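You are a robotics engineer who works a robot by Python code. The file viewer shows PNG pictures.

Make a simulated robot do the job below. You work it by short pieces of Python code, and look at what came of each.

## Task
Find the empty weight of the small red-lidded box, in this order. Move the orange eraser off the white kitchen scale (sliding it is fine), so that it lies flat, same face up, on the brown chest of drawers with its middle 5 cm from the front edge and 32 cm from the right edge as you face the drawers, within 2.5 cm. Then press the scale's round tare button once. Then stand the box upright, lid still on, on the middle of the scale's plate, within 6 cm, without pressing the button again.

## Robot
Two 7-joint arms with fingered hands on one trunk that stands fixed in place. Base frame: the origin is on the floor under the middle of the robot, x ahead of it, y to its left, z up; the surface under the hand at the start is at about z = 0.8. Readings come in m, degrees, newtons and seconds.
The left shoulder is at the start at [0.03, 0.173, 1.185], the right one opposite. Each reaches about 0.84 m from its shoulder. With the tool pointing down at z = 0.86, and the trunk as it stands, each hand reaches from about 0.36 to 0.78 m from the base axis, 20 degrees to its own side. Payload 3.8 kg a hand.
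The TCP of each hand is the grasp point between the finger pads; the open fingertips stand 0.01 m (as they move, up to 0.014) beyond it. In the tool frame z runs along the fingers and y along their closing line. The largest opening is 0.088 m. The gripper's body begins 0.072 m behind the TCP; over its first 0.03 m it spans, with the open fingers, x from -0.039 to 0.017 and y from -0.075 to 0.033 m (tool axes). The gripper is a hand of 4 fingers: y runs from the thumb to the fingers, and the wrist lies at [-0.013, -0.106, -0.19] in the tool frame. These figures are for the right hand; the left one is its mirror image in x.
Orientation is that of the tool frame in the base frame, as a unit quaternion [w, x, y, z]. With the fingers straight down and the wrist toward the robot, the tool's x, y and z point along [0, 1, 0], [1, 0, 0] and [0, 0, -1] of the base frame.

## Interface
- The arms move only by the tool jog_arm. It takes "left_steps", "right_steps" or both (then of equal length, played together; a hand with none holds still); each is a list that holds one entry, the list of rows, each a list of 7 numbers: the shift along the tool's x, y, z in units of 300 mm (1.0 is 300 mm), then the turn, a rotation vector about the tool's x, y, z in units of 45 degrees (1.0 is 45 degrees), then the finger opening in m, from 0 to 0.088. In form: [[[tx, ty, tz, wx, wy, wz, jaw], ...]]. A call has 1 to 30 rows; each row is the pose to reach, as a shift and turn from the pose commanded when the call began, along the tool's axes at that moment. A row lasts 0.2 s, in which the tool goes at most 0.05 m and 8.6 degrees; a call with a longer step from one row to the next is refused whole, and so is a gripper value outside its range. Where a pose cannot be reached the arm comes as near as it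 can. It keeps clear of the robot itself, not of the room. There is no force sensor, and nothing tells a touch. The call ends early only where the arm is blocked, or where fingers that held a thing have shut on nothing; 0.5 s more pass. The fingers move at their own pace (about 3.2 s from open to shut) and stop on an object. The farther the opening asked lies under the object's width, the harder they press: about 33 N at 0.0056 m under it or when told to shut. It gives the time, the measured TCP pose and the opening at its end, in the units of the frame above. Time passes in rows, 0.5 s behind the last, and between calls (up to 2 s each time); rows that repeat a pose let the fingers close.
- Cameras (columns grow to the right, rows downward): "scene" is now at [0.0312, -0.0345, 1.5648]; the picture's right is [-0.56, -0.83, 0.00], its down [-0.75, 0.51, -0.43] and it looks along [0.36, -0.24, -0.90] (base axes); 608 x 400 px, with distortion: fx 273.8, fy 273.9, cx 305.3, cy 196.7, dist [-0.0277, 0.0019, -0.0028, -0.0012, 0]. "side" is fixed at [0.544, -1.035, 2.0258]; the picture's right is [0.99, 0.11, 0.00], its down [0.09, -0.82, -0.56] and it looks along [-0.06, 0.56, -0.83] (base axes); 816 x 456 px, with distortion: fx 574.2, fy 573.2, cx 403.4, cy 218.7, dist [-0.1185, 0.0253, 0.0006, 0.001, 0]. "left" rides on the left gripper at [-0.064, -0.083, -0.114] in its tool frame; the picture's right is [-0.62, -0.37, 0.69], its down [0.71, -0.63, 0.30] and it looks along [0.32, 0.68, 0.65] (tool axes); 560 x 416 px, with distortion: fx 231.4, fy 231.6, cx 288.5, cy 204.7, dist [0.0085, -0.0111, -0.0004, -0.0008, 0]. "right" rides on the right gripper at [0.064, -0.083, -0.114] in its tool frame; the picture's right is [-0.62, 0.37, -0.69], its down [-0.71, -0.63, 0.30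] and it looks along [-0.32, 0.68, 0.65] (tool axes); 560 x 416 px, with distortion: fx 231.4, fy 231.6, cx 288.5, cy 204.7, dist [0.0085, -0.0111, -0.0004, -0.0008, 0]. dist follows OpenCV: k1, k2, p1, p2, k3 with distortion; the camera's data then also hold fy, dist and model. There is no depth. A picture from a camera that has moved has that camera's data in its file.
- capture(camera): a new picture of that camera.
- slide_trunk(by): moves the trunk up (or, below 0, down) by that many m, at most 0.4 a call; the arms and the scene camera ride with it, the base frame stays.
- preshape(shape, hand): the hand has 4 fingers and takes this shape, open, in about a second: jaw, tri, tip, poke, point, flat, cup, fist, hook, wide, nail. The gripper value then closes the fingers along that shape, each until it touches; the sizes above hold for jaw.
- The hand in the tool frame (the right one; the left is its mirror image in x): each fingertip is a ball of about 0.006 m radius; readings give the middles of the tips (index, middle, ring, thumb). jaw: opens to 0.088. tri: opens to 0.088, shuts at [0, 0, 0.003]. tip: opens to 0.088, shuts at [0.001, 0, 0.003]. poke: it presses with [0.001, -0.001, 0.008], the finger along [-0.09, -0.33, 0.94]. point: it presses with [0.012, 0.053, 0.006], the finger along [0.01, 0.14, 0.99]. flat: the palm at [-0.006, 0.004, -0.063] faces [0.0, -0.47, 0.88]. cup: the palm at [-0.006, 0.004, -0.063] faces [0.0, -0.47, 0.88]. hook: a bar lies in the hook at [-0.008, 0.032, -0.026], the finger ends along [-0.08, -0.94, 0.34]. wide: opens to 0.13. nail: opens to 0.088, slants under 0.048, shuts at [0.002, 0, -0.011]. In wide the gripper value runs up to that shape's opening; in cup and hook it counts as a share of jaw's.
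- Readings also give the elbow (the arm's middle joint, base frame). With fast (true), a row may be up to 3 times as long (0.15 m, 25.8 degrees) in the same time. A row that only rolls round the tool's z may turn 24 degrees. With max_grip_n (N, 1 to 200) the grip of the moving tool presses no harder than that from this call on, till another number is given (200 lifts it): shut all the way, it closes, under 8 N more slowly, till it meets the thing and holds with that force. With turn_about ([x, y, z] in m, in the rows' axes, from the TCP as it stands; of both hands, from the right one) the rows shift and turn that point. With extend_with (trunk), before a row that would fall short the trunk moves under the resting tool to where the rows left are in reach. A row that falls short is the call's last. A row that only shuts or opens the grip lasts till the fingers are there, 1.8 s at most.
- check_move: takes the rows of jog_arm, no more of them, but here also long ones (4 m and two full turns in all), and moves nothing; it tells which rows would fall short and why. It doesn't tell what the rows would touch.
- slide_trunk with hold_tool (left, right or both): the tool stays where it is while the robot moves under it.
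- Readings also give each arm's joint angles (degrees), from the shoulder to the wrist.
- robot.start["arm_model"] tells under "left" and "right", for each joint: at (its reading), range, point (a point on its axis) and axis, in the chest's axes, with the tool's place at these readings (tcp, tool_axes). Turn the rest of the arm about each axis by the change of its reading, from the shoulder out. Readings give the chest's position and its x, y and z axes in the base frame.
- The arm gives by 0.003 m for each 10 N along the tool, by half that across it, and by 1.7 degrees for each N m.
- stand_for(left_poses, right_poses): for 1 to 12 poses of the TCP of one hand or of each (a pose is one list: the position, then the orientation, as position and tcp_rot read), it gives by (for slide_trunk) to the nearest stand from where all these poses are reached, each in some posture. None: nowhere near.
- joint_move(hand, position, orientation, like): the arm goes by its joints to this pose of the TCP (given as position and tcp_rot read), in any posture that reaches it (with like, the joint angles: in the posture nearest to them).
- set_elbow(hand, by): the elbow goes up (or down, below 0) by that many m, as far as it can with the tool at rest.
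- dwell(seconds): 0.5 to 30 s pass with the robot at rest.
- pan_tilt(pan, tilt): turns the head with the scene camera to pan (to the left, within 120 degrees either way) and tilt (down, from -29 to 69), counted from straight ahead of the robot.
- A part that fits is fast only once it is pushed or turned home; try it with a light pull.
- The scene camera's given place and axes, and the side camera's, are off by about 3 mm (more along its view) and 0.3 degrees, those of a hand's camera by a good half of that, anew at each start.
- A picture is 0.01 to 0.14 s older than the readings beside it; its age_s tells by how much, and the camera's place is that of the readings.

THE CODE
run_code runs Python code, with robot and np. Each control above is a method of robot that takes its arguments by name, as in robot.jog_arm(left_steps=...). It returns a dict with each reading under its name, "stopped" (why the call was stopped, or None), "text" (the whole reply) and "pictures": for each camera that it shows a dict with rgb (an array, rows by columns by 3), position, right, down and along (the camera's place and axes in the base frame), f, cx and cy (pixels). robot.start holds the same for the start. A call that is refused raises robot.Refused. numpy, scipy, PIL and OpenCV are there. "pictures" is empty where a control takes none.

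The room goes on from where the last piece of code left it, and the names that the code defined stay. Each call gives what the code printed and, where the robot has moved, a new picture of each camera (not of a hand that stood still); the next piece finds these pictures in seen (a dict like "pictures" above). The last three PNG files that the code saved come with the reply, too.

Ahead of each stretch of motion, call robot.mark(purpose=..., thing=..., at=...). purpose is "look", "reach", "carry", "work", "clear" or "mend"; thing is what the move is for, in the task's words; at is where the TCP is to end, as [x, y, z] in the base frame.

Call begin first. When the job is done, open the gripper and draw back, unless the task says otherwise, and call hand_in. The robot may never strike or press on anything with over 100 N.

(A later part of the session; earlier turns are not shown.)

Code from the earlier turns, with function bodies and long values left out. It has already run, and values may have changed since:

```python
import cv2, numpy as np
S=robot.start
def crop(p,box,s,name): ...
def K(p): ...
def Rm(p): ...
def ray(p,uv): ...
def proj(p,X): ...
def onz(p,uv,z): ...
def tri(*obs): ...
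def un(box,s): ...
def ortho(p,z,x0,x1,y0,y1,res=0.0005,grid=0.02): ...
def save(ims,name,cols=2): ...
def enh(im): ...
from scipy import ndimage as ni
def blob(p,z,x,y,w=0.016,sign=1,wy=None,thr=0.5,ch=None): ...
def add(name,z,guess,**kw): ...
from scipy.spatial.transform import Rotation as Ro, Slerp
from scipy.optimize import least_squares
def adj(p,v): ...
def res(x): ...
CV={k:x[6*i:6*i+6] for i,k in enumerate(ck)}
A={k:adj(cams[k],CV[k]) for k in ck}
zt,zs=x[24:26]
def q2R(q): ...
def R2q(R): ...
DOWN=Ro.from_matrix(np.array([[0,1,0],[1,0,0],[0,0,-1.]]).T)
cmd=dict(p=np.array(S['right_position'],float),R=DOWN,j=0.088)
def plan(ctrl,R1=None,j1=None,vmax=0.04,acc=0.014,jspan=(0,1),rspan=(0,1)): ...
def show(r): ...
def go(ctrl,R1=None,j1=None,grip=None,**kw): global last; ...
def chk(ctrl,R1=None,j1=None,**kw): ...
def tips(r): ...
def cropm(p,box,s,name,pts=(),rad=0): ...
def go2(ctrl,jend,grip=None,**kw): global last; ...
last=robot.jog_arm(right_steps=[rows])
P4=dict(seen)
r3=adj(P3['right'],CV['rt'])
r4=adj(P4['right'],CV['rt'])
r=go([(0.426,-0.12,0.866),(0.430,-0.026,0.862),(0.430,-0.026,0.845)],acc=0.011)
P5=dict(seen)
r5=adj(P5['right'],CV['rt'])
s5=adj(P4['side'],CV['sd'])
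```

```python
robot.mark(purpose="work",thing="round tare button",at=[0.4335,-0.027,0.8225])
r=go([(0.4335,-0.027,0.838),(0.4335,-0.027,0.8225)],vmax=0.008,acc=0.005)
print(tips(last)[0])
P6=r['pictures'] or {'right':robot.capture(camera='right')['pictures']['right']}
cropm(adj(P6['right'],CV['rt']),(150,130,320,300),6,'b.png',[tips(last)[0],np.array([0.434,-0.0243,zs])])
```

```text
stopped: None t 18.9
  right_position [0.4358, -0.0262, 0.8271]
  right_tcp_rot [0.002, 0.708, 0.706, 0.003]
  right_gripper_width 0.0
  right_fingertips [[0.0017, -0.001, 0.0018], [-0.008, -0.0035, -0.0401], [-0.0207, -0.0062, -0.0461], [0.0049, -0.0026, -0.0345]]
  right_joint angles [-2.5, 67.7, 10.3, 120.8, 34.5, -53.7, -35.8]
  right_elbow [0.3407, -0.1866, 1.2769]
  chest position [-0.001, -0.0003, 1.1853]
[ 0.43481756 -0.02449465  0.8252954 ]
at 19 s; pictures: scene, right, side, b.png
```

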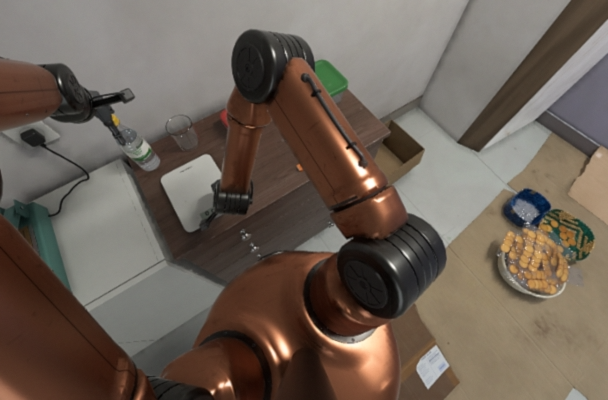

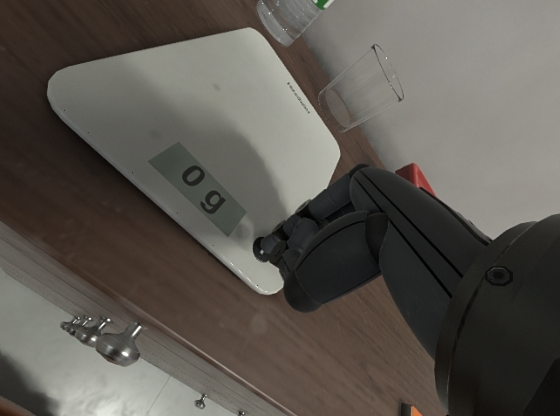

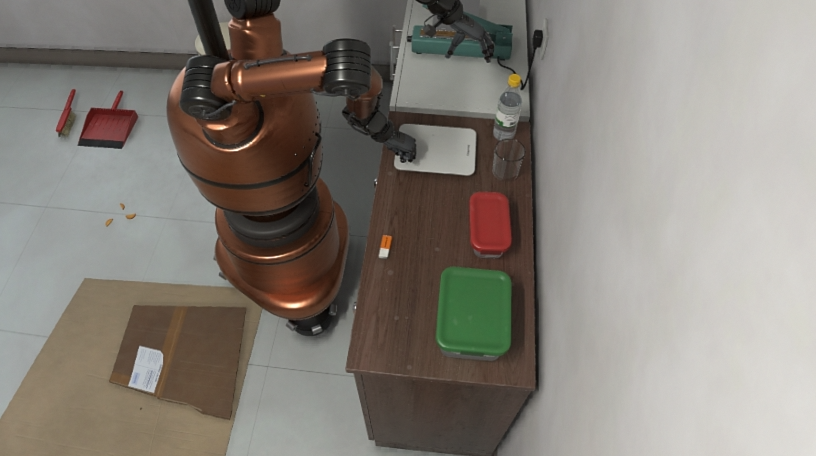

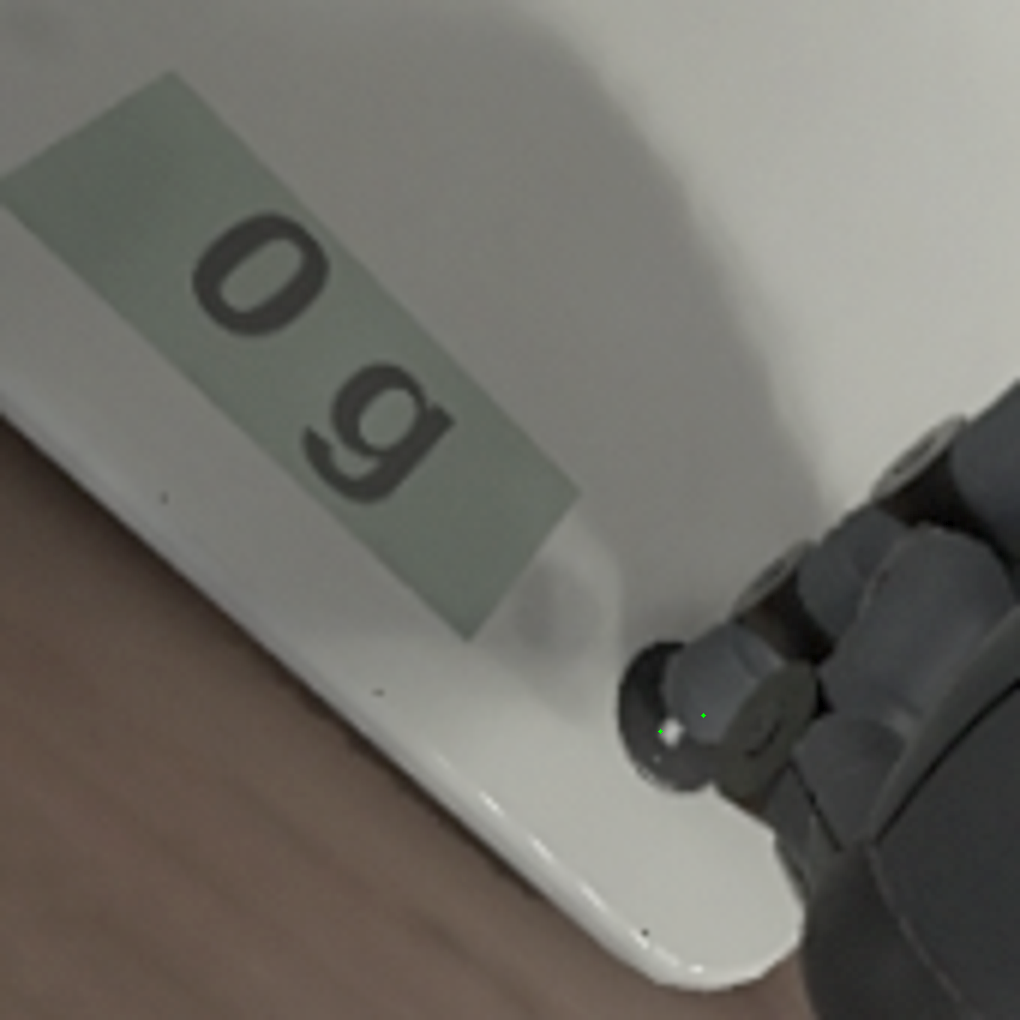

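```python
P6=dict(seen);r6=adj(P6['right'],CV['rt'])
bx=(0.402,0.452,-0.058,0.03);rs=0.0001
i5=ortho(r5,zs,*bx,res=rs,grid=0);i6=ortho(r6,zs,*bx,res=rs,grid=0)
def gr(im):
    g=np.log(im.astype('f4').mean(2)+5);return cv2.GaussianBlur(g,(0,0),4)-cv2.GaussianBlur(g,(0,0),20)
m=np.ones(i5.shape[:2],'u1');m[:330,330:]=0
W=np.eye(2,3,dtype='f4');cc,W=cv2.findTransformECC(gr(i5),gr(i6),W,cv2.MOTION_AFFINE,(3,200,1e-6),m,5);print(cc,W)
i6w=cv2.warpAffine(i6,W,i5.shape[1::-1],flags=cv2.INTER_CUBIC|cv2.WARP_INVERSE_MAP)
o5,o6=[(255*(im/255.)**0.6).astype('u1') for im in (i5,i6w)]
for im in (o5,o6):
    for x_ in range(400,700,50): cv2.line(im,(x_,0),(x_,500),(0,255,255),1)
    for y_ in range(50,300,50): cv2.line(im,(380,y_),(700,y_),(0,255,255),1)
save([o5,o6],'a.png',cols=1)
print(r5['position'],r6['position'])
```

```text
Traceback (most recent call last):
  File "code18", line 8, in <module>
    W=np.eye(2,3,dtype='f4');cc,W=cv2.findTransformECC(gr(i5),gr(i6),W,cv2.MOTION_AFFINE,(3,200,1e-6),m,5);print(cc,W)
                                  ~~~~~~~~~~~~~~~~~~~~^^^^^^^^^^^^^^^^^^^^^^^^^^^^^^^^^^^^^^^^^^^^^^^^^^^^
cv2.error: OpenCV(4.12.0) /io/opencv/modules/video/src/ecc.cpp:589: error: (-7:Iterations do not converge) The algorithm stopped before its convergence. The correlation is going to be minimized. Images may be uncorrelated or non-overlapped in function 'findTransformECC'
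at 19 s; pictures: none, as the robot has not moved
```

```python
o5,o6=[(255*(ortho(p,zs,*bx,res=rs,grid=0.005)/255.)**0.6).astype('u1') for p in (r5,r6)]
save([o5,o6],'a.png',cols=1)
print(r5['position'],r6['position'],r5['along'],r6['along'])
```

```text
[0.34454279 0.03816099 0.96238193] [0.35253195 0.03665698 0.94368965] [ 0.6836894  -0.32421934 -0.65375402] [ 0.690077   -0.32202394 -0.64804402]
at 19 s; pictures: a.png
```

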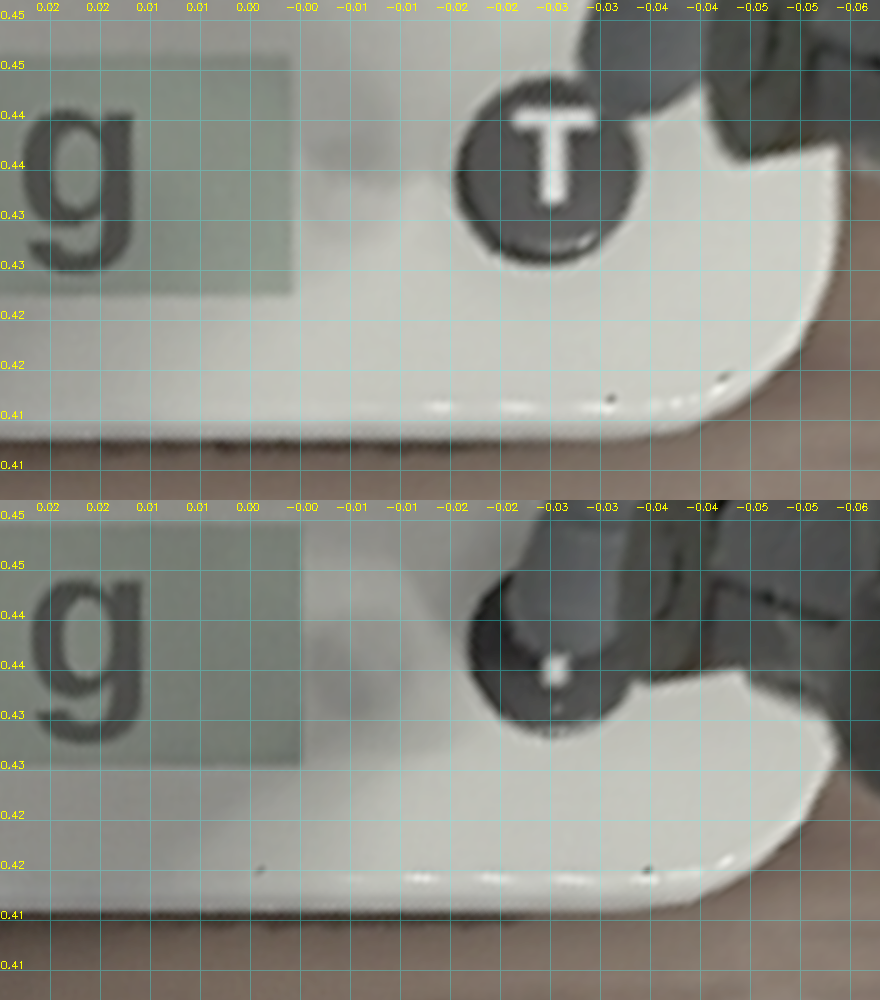

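```python
robot.mark(purpose="clear",thing="round tare button",at=[0.46,-0.05,0.885])
r=go([(0.4335,-0.027,0.865),(0.46,-0.05,0.885)],vmax=0.03,acc=0.012)
robot.mark(purpose="reach",thing="small red-lidded box",at=[0.669,-0.226,0.84])
last=robot.preshape(shape='wide',hand='right');show(last);cmd['j']=0.13
```

```text
stopped: None t 20.4
  right_position [0.4608, -0.049, 0.8845]
  right_tcp_rot [-0.001, 0.707, 0.707, 0.0]
  right_gripper_width 0.0
  right_fingertips [[0.002, 0.0004, 0.0032], [-0.008, -0.0035, -0.0401], [-0.0207, -0.0062, -0.0461], [0.0049, -0.0026, -0.0345]]
  right_joint angles [-3.1, 56.0, 9.3, 122.6, 40.5, -44.6, -41.8]
  right_elbow [0.3176, -0.2036, 1.3332]
  chest position [-0.0007, -0.0004, 1.1852]
stopped: None t 21.3
  right_position [0.46, -0.0506, 0.8852]
  right_tcp_rot [0.0, 0.707, 0.707, 0.0]
  right_gripper_width 0.1242
  right_fingertips [[0.0051, 0.0698, -0.0119], [-0.0095, 0.0689, -0.0094], [-0.0241, 0.0667, -0.011], [0.0, -0.0666, -0.0096]]
  right_joint angles [-3.0, 55.9, 9.3, 122.8, 40.4, -44.6, -41.8]
  right_elbow [0.3173, -0.206, 1.3369]
  chest position [-0.0007, -0.0004, 1.1852]
at 21 s; pictures: scene, right, side
```

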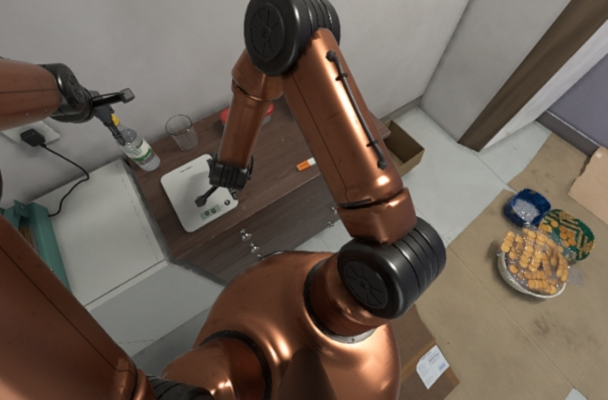

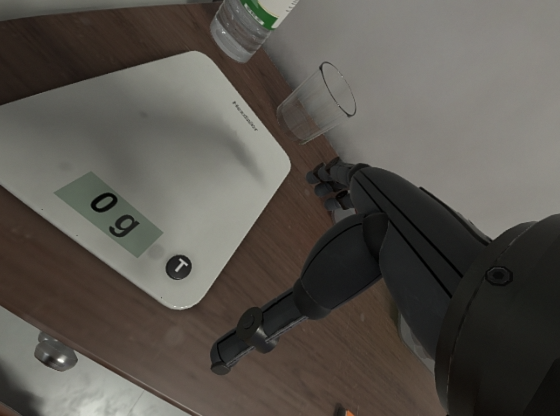

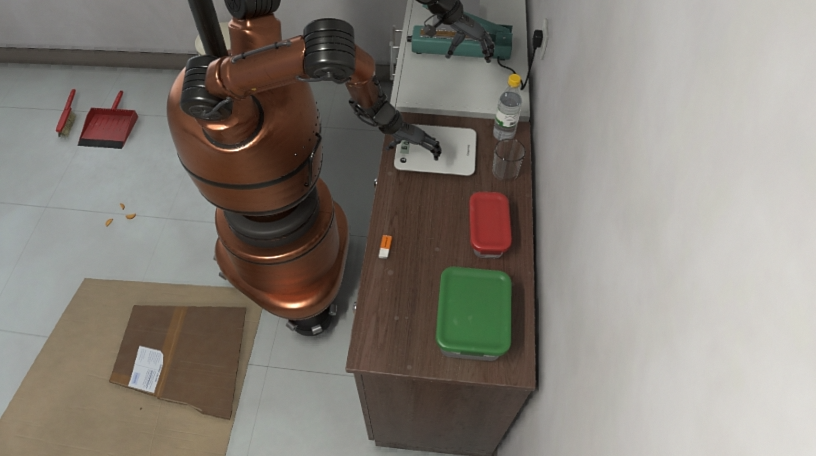

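```python
P7=dict(seen);r7=adj(P7['right'],CV['rt']);s7=adj(P7['side'],CV['sd'])
def rrect(cx,cy,yaw,w,l,rad,z,n=10):
    pts=[]
    for k,(sx,sy) in enumerate([(1,1),(-1,1),(-1,-1),(1,-1)]):
        for t in np.linspace(k*np.pi/2,(k+1)*np.pi/2,n): pts.append([sx*(w/2-rad)+rad*np.cos(t),sy*(l/2-rad)+rad*np.sin(t),0])
    return Ro.from_euler('z',yaw).apply(pts)+[cx,cy,z]
def redc(p):
    im=cv2.resize(p['rgb'],None,fx=4,fy=4,interpolation=cv2.INTER_CUBIC).astype('f4')
    m=((im[...,0]-im[...,1])>48)&(abs(im[...,1]-im[...,2])<14)
    lab,n=ni.label(ni.binary_closing(m,iterations=3));u,v=proj(p,[0.669,-0.231,0.866])[0]
    m=(lab==lab[int(v*4),int(u*4)]).astype('u1');c_=max(cv2.findContours(m,0,1)[0],key=len)[:,0].astype(float)
    c_=(c_+.5)/4-.5;c_=c_[(c_[:,1]>2)];return c_[::max(1,len(c_)//80)]
V=[A['sd'],A['sc'],A['rt'],r3,r4];Cs=[redc(p) for p in V]
def lidpts(x): return np.vstack([rrect(*x[:6],x[6]),rrect(*x[:6],x[7]-0.002),rrect(x[0],x[1],x[2],x[3]-.006,x[4]-.006,x[5]-.003,x[7])])
def rb(x):
    r=[]
    for p,C in zip(V,Cs):
        h=cv2.convexHull(proj(p,lidpts(x)).astype('f4'));r+=[cv2.pointPolygonTest(h,(float(u),float(v)),True) for u,v in C]
    return np.array(r)
ob=least_squares(rb,[0.669,-0.231,0.05,0.098,0.168,0.025,0.85,0.867],loss='soft_l1',f_scale=0.5,diff_step=1e-3,x_scale=0.001);B=ob.x;print(B.round(4),np.std(ob.fun))
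u4=un((240,0),7);u3=un((255,0),7);u0=un((130,60),4)
for p,uv in [(r4,u4(200,610)),(r4,u4(420,880)),(r3,u3(200,450)),(r3,u3(440,770)),(A['rt'],u0(270,428))]:
    X=onz(p,uv,zt+0.001);print(X.round(4),Ro.from_euler('z',-B[2]).apply(X-[B[0],B[1],0]).round(4))
def planeview(p,o,ex,ey,a0,a1,b0,b1,res=0.00025,grid=0.01):
    As=np.arange(a0,a1,res);Bs=np.arange(b1,b0,-res);AA,BB=np.meshgrid(As,Bs)
    pts=np.array(o)+AA.reshape(-1,1)*np.array(ex)+BB.reshape(-1,1)*np.array(ey);uv=proj(p,pts).astype('f4')
    im=cv2.remap(np.ascontiguousarray(p['rgb']),uv[:,0].reshape(AA.shape),uv[:,1].reshape(AA.shape),cv2.INTER_CUBIC);im=(255*(im/255.)**0.6).astype('u1');ov=im.copy()
    for g in np.arange(np.ceil(a0/grid)*grid,a1,grid):
        c_=int(round((g-a0)/res));cv2.line(ov,(c_,0),(c_,im.shape[0]),(0,255,255),1)
        for q in (im,ov): cv2.putText(q,'%d'%round(g*1000),(c_-10,10),0,0.35,(255,255,0),1)
    for g in np.arange(np.ceil(b0/grid)*grid,b1,grid):
        c_=int(round((b1-g)/res));cv2.line(ov,(0,c_),(im.shape[1],c_),(0,255,255),1)
        for q in (im,ov): cv2.putText(q,'%d'%round(g*1000),(0,c_-2),0,0.35,(255,255,0),1)
    return cv2.addWeighted(im,0.75,ov,0.25,0)
T=np.array(last['right_position'])
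save([planeview(p,T,[1,0,0],[0,0,1],-0.10,0.10,-0.01,0.11) for p in (r7,s7)],'a.png',cols=1)
cropm(s7,(370,105,460,175),11,'b.png',tips(last))
```

```text
[ 0.6695 -0.2306  0.064   0.097   0.1687  0.0311  0.8533  0.8687] 0.7032179005346396
[ 0.6347 -0.1938  0.8016] [-0.0324  0.039   0.8016]
[ 0.6417 -0.2587  0.8016] [-0.0296 -0.0262  0.8016]
[ 0.6341 -0.195   0.8016] [-0.0331  0.0378  0.8016]
[ 0.6412 -0.2633  0.8016] [-0.0304 -0.0308  0.8016]
[ 0.6381 -0.229   0.8016] [-0.0313  0.0036  0.8016]
at 21 s; pictures: a.png, b.png
```

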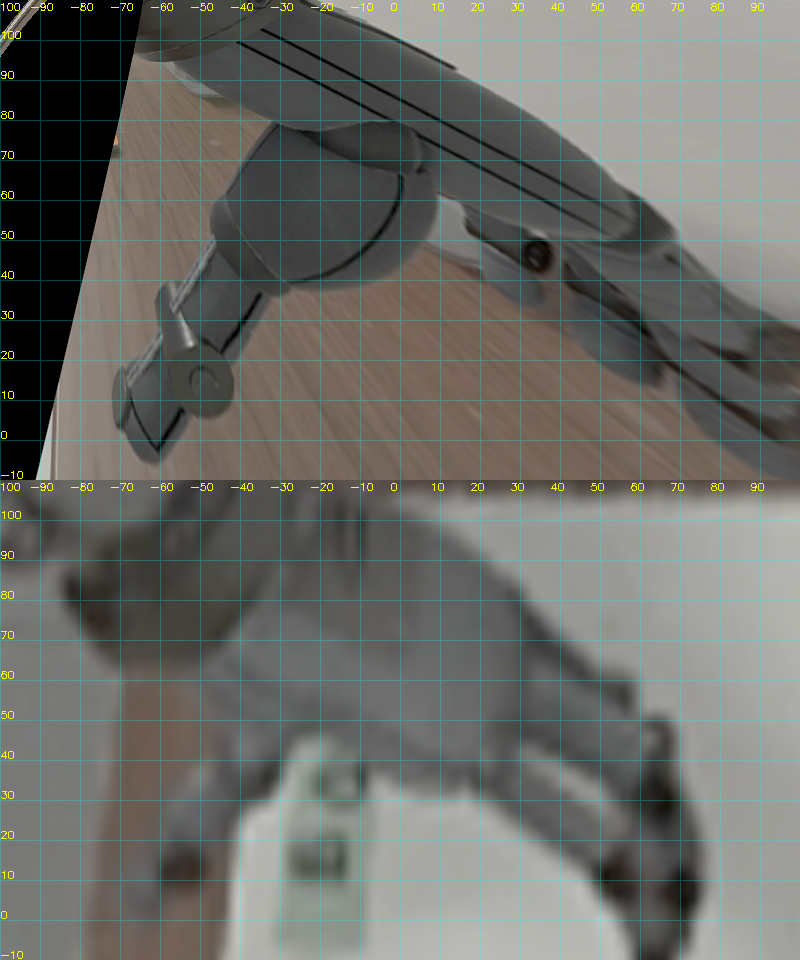

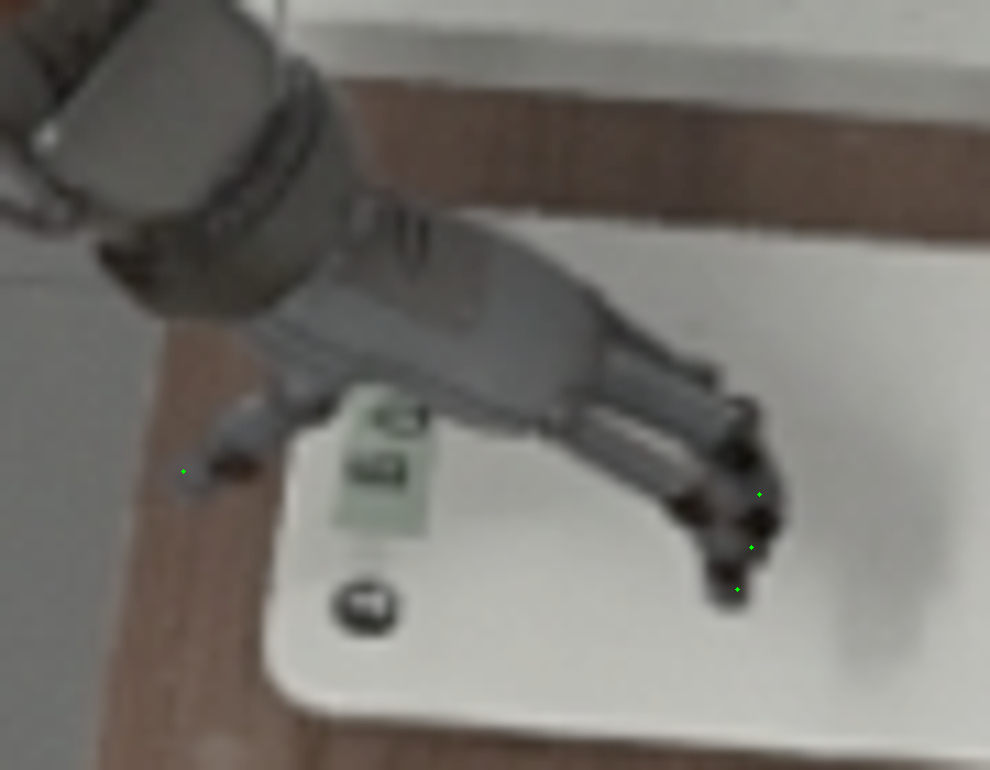

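```python
T0=np.array(S['right_position'])
save([planeview(A['rt'],T0+[0,0.003,0],[1,0,0],[0,0,1],-0.10,0.10,-0.02,0.10),planeview(r7,T+[0,0.005,0],[1,0,0],[0,0,1],-0.10,0.10,-0.02,0.10)],'a.png',cols=1)
save([planeview(A['sd'],T0+[0,0,0],[1,0,0],[0,0,1],-0.10,0.10,-0.02,0.10),planeview(A['sd'],np.array(S['left_position'])+[0,-0.003,0],[1,0,0],[0,0,1],-0.10,0.10,-0.02,0.10)],'b.png',cols=1)
```

```text
at 21 s; pictures: a.png, b.png
```

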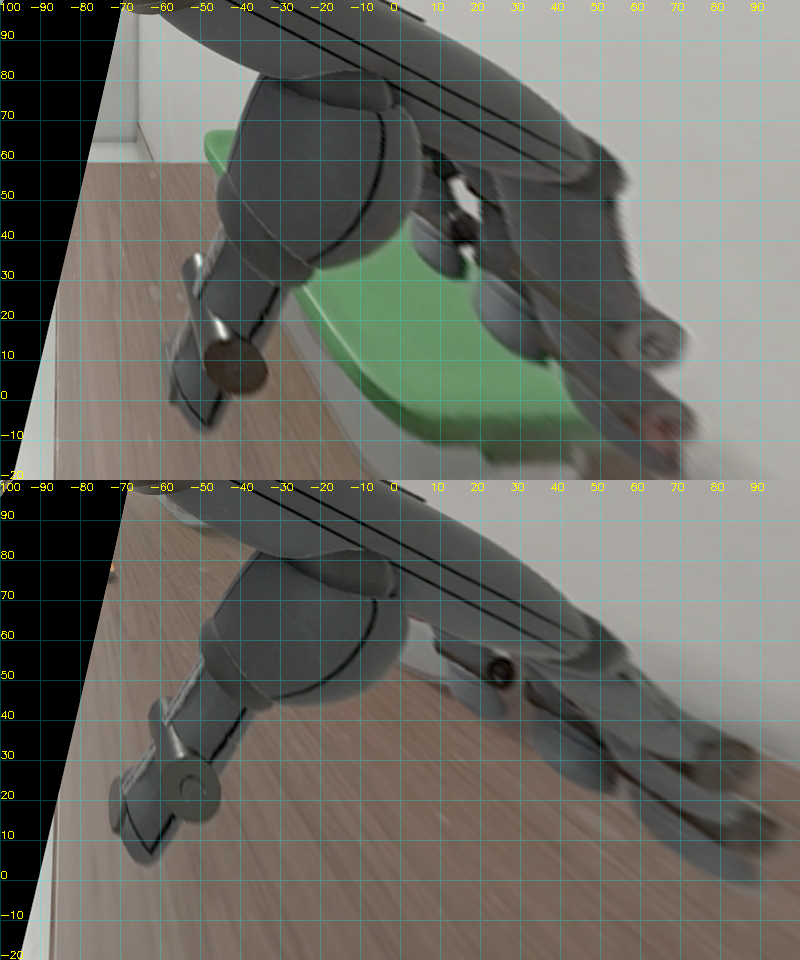

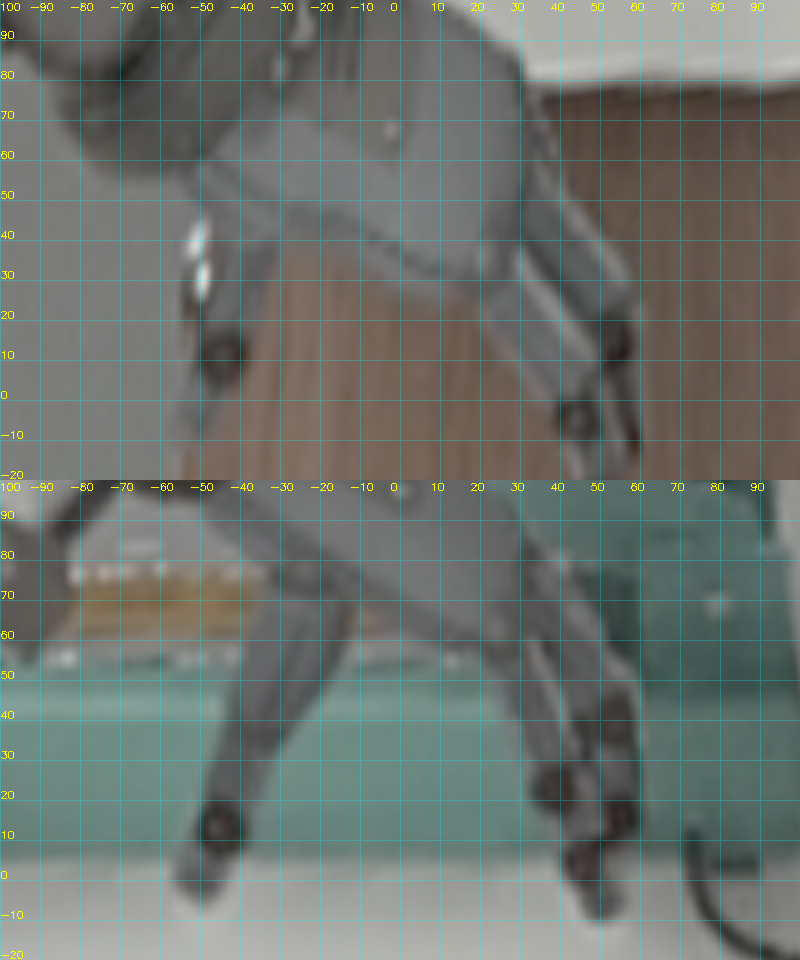

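```python
RB=Ro.from_euler('z',3.3,degrees=True)*Ro.from_euler('y',-2,degrees=True)*DOWN
print(RB.as_matrix().round(3))
robot.mark(purpose="reach",thing="small red-lidded box",at=[0.668,-0.228,0.852])
r=go([(0.56,-0.17,0.912),(0.668,-0.228,0.908),(0.668,-0.228,0.88)],R1=RB,acc=0.011)
P8=robot.capture(camera='right')['pictures'];r8=adj(P8['right'],CV['rt'])
cropm(r8,(100,60,420,400),3,'a.png',lidpts(B))
print(tips(last))
```

```text
[[-0.058  0.998  0.035]
 [ 0.998  0.058  0.002]
 [ 0.     0.035 -0.999]]
stopped: None t 23.9
  right_position [0.6683, -0.2261, 0.8816]
  right_tcp_rot [0.012, 0.687, 0.727, 0.012]
  right_gripper_width 0.1295
  right_fingertips [[0.0045, 0.0693, -0.0139], [-0.0088, 0.071, -0.0116], [-0.0226, 0.0721, -0.0139], [-0.0002, -0.0706, -0.0136]]
  right_joint angles [4.0, 65.7, -13.5, 71.6, 42.3, 3.0, -56.9]
  right_elbow [0.3363, -0.2356, 1.2702]
  chest position [-0.0007, -0.0004, 1.1858]
[[ 0.73672366 -0.217704    0.8978376 ]
 [ 0.73924961 -0.23088445  0.89560933]
 [ 0.74104915 -0.24460243  0.89795854]
 [ 0.59740364 -0.23030273  0.89279836]]
at 24 s; pictures: scene, right, side, a.png
```

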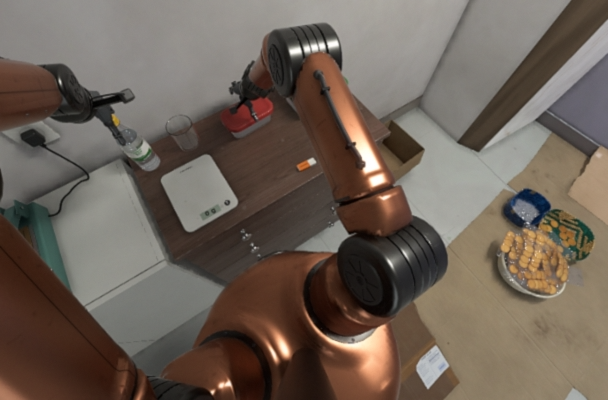

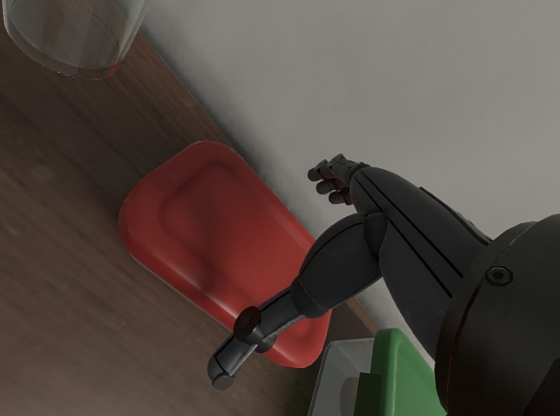

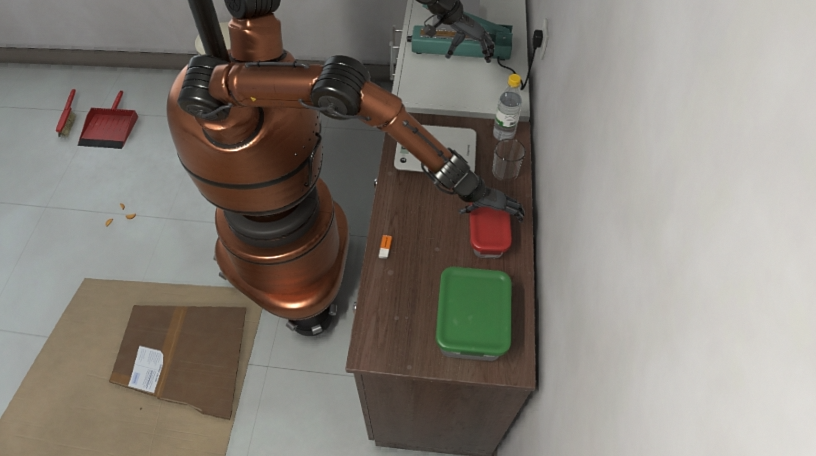

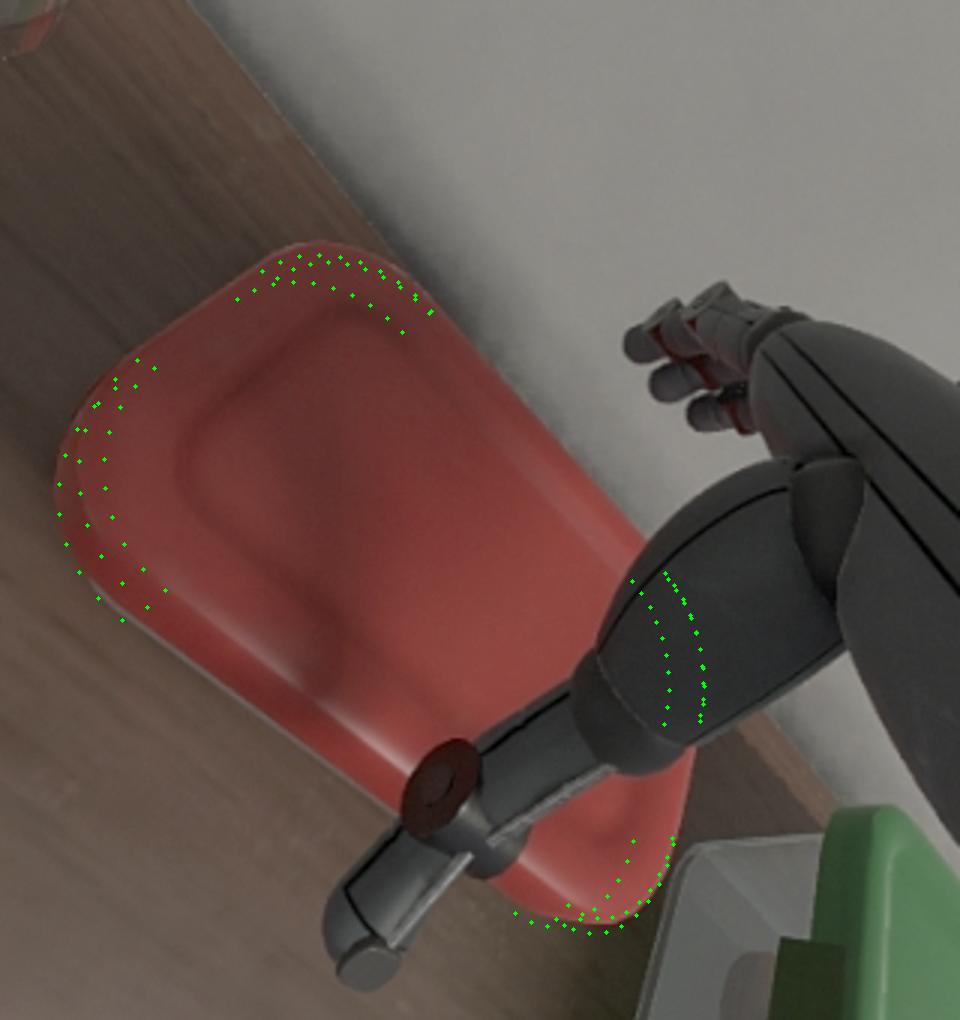

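```python
robot.mark(purpose="reach",thing="small red-lidded box",at=[0.669,-0.229,0.851])
r=go2([(0.669,-0.229,0.8505)],0.0,grip=12,vmax=0.014,acc=0.008)
print(tips(last))
P9=robot.capture(camera='right')['pictures'];r9=adj(P9['right'],CV['rt'])
cropm(r9,(100,60,420,400),3,'a.png',lidpts(B))
s9=adj(robot.capture(camera='side')['pictures']['side'],CV['sd']);cropm(s9,(440,170,540,270),9,'b.png')
```

```text
stopped: None t 27.1
  right_position [0.6703, -0.2273, 0.8538]
  right_tcp_rot [0.011, 0.686, 0.727, 0.014]
  right_gripper_width 0.1044
  right_fingertips [[0.0054, 0.0543, -0.0002], [-0.009, 0.0509, 0.0025], [-0.0231, 0.053, -0.0019], [0.001, -0.0648, -0.0077]]
  right_joint angles [6.9, 69.7, -10.8, 68.1, 41.0, 1.6, -57.8]
  right_elbow [0.339, -0.243, 1.2459]
  chest position [-0.0009, -0.0004, 1.1858]
[[ 0.72415425 -0.21876674  0.85594314]
 [ 0.72169298 -0.233325    0.85307795]
 [ 0.72445153 -0.24730276  0.8575043 ]
 [ 0.60532027 -0.23009354  0.85920002]]
at 27 s; pictures: scene, right, side, a.png, b.png
```

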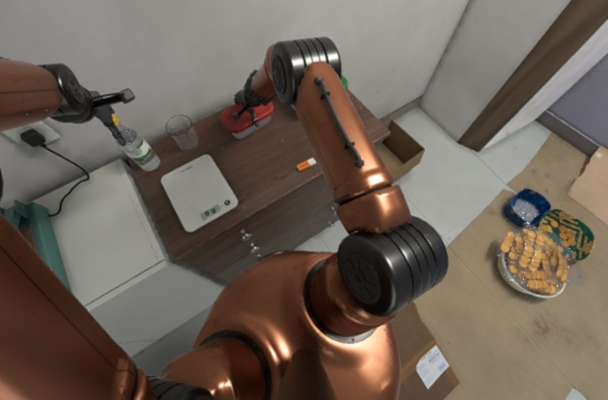

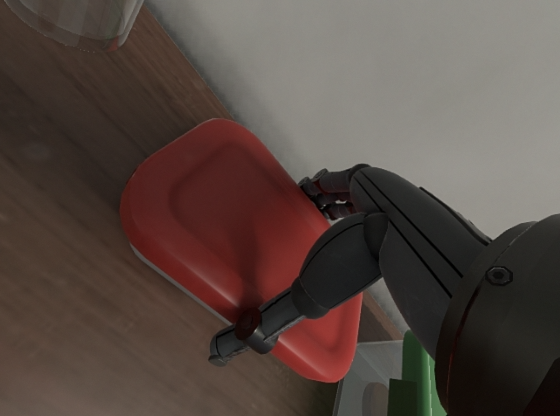

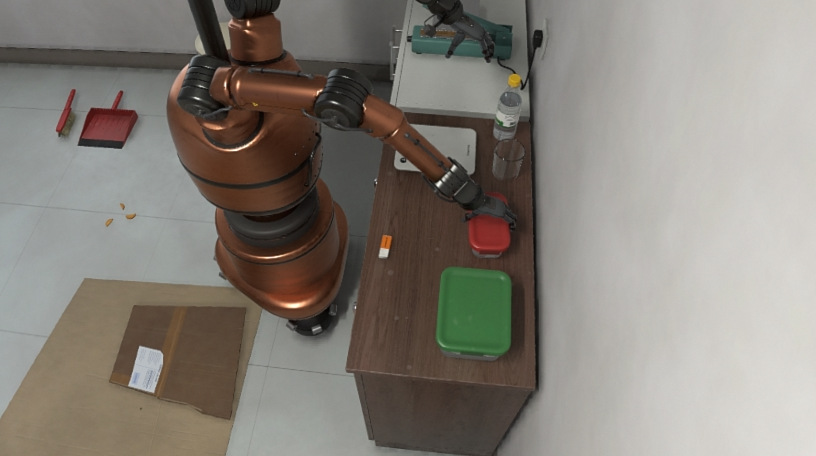

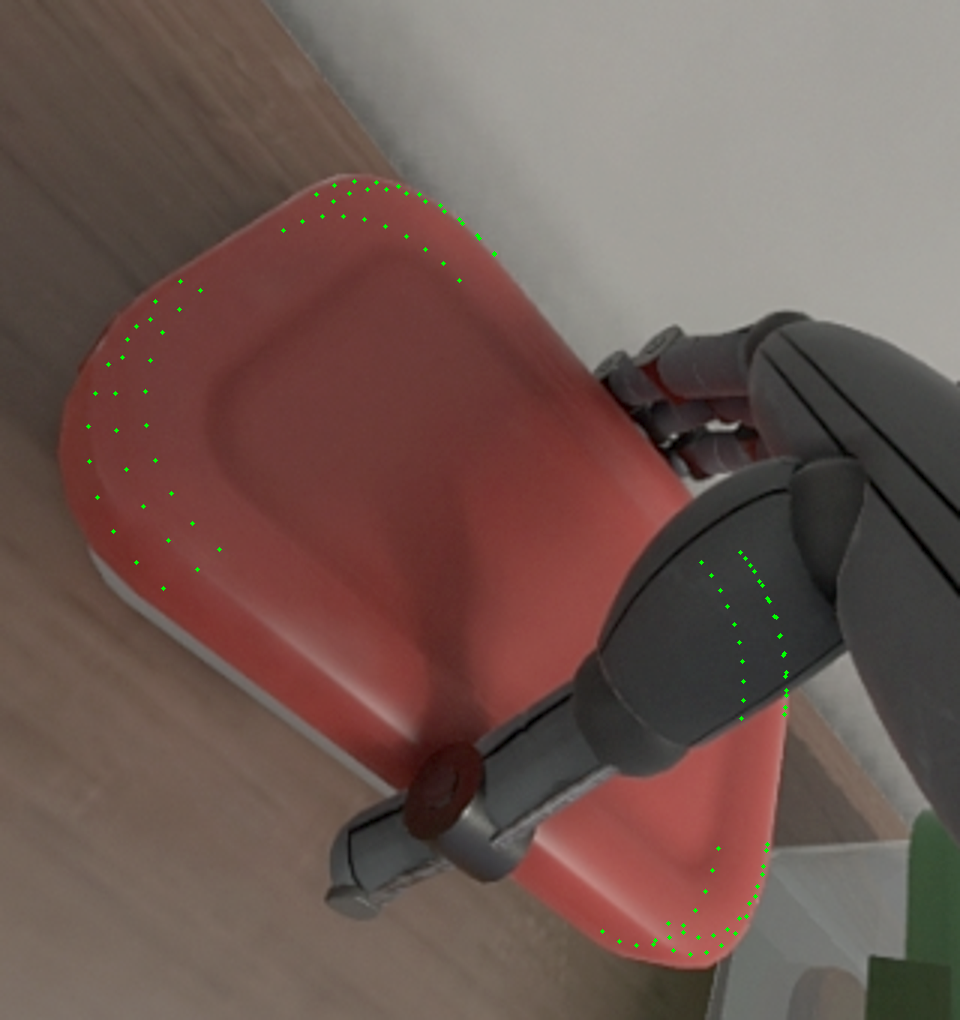

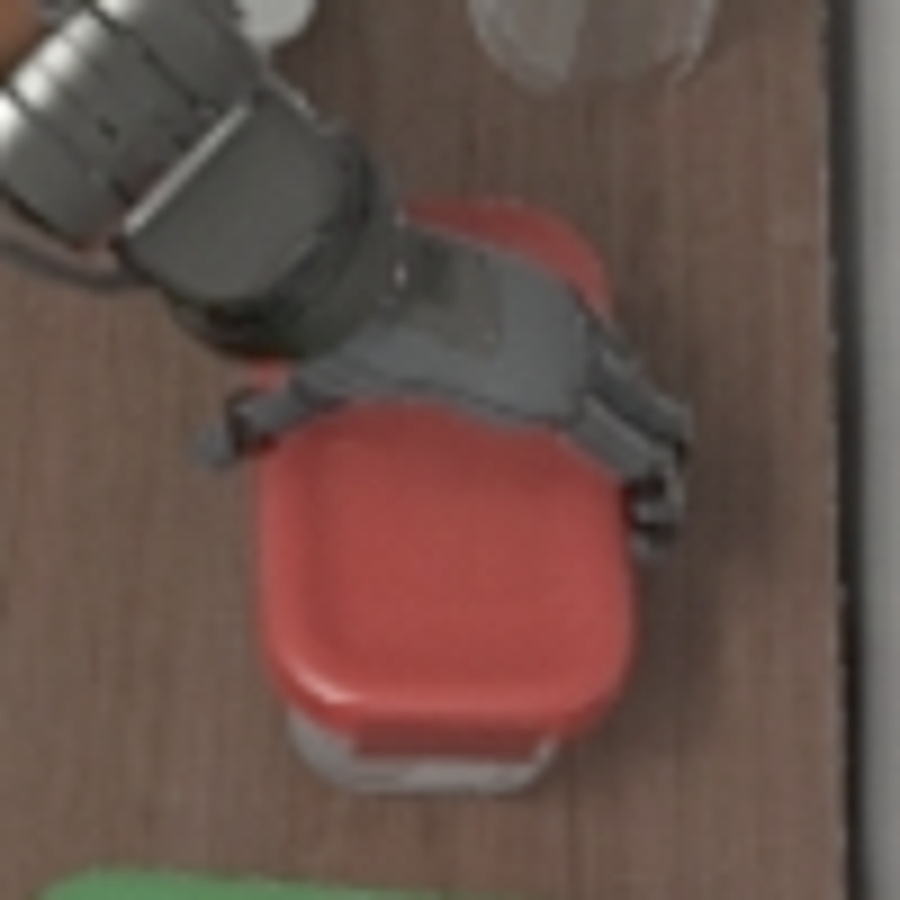

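```python
robot.mark(purpose="carry",thing="small red-lidded box",at=[0.53,0.03,0.869])
r=go([(0.669,-0.229,0.8635)],vmax=0.005,acc=0.004)
print(tips(last))
P10=robot.capture(camera='right')['pictures'];r10=adj(P10['right'],CV['rt'])
cropm(r10,(100,60,420,400),3,'a.png')
s10=adj(robot.capture(camera='side')['pictures']['side'],CV['sd']);cropm(s10,(440,170,540,270),9,'b.png')
```

```text
stopped: None t 28.4
  right_position [0.6704, -0.229, 0.8636]
  right_tcp_rot [0.012, 0.687, 0.727, 0.013]
  right_gripper_width 0.0952
  right_fingertips [[0.0054, 0.0507, 0.0021], [-0.0099, 0.0462, 0.0041], [-0.0231, 0.053, -0.0019], [0.0003, -0.0605, -0.0047]]
  right_joint angles [5.9, 68.0, -11.8, 69.5, 41.1, 2.3, -57.2]
  right_elbow [0.3401, -0.2381, 1.2564]
  chest position [-0.0006, -0.0005, 1.1858]
[[ 0.72075606 -0.22073957  0.86329637]
 [ 0.71720168 -0.23626447  0.86113216]
 [ 0.72452119 -0.2490737   0.86736341]
 [ 0.60985172 -0.23212941  0.86615782]]
at 28 s; pictures: scene, right, side, a.png, b.png
```

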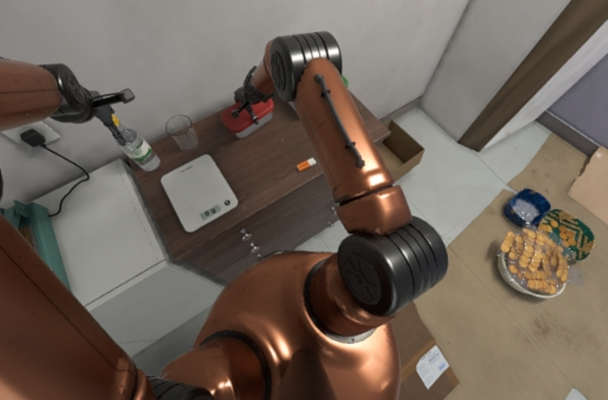

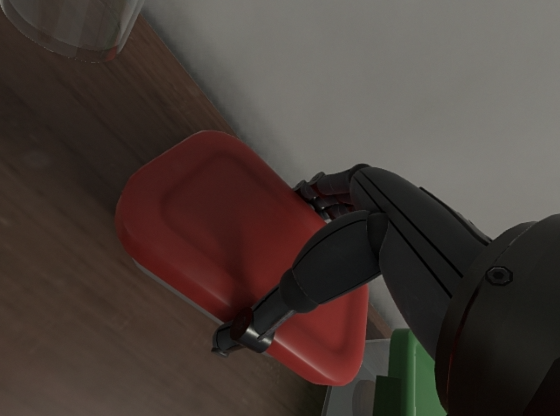

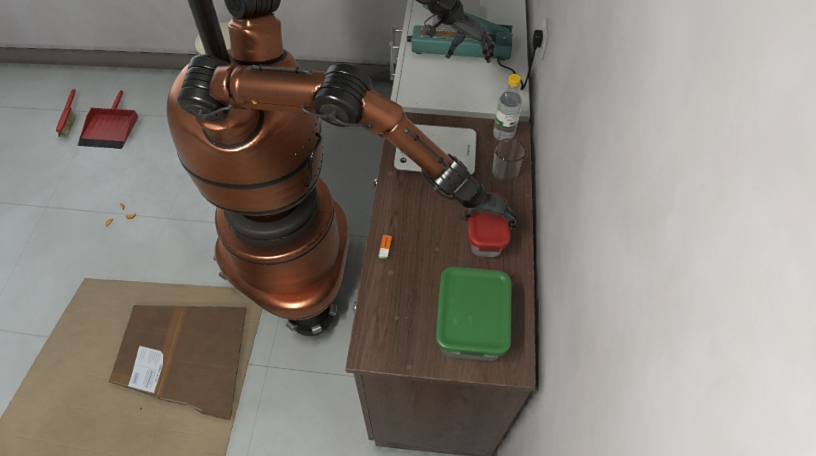

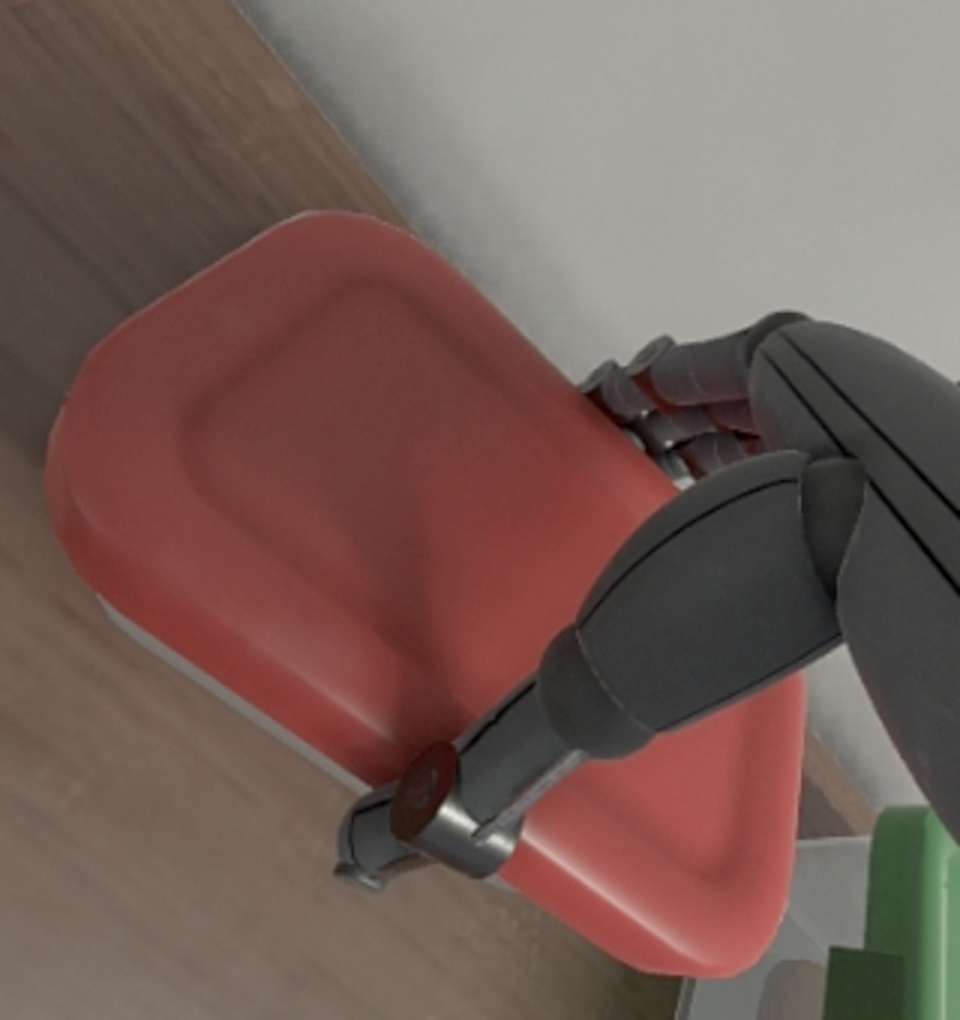

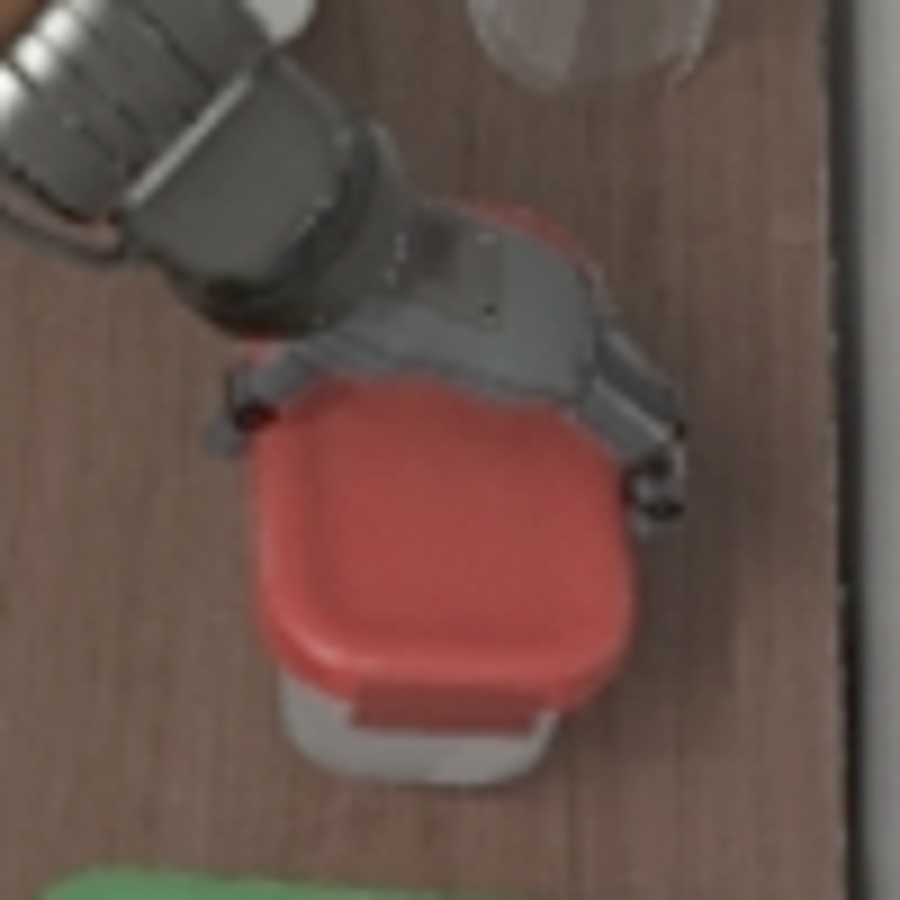

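```python
def redmask(p,thr=35):
    im=cv2.resize(p['rgb'],None,fx=4,fy=4,interpolation=cv2.INTER_CUBIC).astype('f4')
    m=((im[...,0]-im[...,1])>0.42*im[...,0])&(abs(im[...,1]-im[...,2])<16)&(im[...,0]>45)
    return im,m
def redc2(p,seed):
    im,m=redmask(p);lab,n=ni.label(ni.binary_opening(m,iterations=3));out=[]
    u,v=proj(p,seed)[0];sc_=p['f']/np.dot(seed-p['position'],p['along'])
    for i in range(1,n+1):
        mm=lab==i
        if mm.sum()<16*(0.02*sc_)**2: continue
        cy_,cx_=ni.center_of_mass(mm)
        if np.hypot(cx_/4-u,cy_/4-v)<0.12*sc_: out.append(np.argwhere(mm)[:,::-1])
    h=cv2.convexHull(np.vstack(out).astype('i4'))[:,0].astype(float);h=(h+.5)/4-.5
    H,W_=p['rgb'].shape[:2];return h[(h[:,0]>2)&(h[:,1]>2)&(h[:,0]<W_-3)&(h[:,1]<H-3)]
# refit the lid shape with the close view added
V2=[A['sd'],A['sc'],A['rt'],r3,r4,r8];seed=np.array([0.669,-0.231,0.866]);C2=Cs+[redc2(r8,seed)]
def rb2(x):
    r=[]
    for p,C in zip(V2,C2):
        h=cv2.convexHull(proj(p,lidpts(x)).astype('f4'));r+=[cv2.pointPolygonTest(h,(float(u),float(v)),True) for u,v in C]
    return np.array(r)
B=least_squares(rb2,B,loss='cauchy',f_scale=0.7,diff_step=1e-3,x_scale=0.001).x;print(B.round(4))
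L0=lidpts(np.r_[0,0,0,B[3:6],B[6]-B[7],0]);BOT=rrect(0,0,0,0.066,0.135,0.02,zt-B[7])
def place(x,P): return Ro.from_euler('xyz',x[3:]).apply(P)+x[:3]
def fitbox(views,x0):
    x0=np.array(x0,float);C=[redc2(p,x0[:3]) for p in views]
    def f(d):
        x=x0+d-1;r=[]
        for p,c_ in zip(views,C):
            h=cv2.convexHull(proj(p,place(x,L0)).astype('f4'));r+=[cv2.pointPolygonTest(h,(float(u),float(v)),True) for u,v in c_]
        return np.array(r)
    o=least_squares(f,np.ones(6),loss='soft_l1',f_scale=1,diff_step=3e-4,x_scale=[.001]*3+[.01]*3)
    o=least_squares(f,o.x,loss='cauchy',f_scale=0.7,diff_step=3e-4,x_scale=[.001]*3+[.01]*3);x=x0+o.x-1
    bz=place(x,BOT)[:,2];print(x[:3].round(4),np.degrees(x[3:]).round(1),'res',np.median(abs(o.fun)).round(2),'bottom z',bz.min().round(4),bz.max().round(4));return x
x9=fitbox([r9,s9],[B[0],B[1],B[7],0,0,B[2]]);x10=fitbox([r10,s10],[B[0],B[1],B[7]+0.008,-0.1,0,B[2]])
cropm(r10,(100,60,420,400),3,'a.png',place(x10,np.vstack([L0,BOT])));cropm(s10,(440,170,540,270),9,'b.png',place(x10,np.vstack([L0,BOT])))
l10=adj(robot.capture(camera='left')['pictures']['left'],CV['lf']);cropm(l10,(440,0,560,160),6,'c.png',place(x10,np.vstack([L0,BOT])))
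print((Ro.from_euler('xyz',x10[3:]).inv().apply(tips(last)-x10[:3])).round(4))
```

```text
[ 0.6701 -0.23    0.07    0.0958  0.1709  0.0305  0.8529  0.8687]
[ 0.6658 -0.2298  0.8689] [-0.8 -3.   3.7] res 0.49 bottom z 0.7985 0.8033
[ 0.6636 -0.2312  0.8778] [-6.   0.4  3.8] res 0.57 bottom z 0.803 0.8174
[[ 0.0579  0.0081 -0.0133]
 [ 0.0533 -0.0068 -0.0171]
 [ 0.0597 -0.0207 -0.0123]
 [-0.0536  0.0039 -0.0117]]
at 28 s; pictures: a.png, b.png, c.png
```

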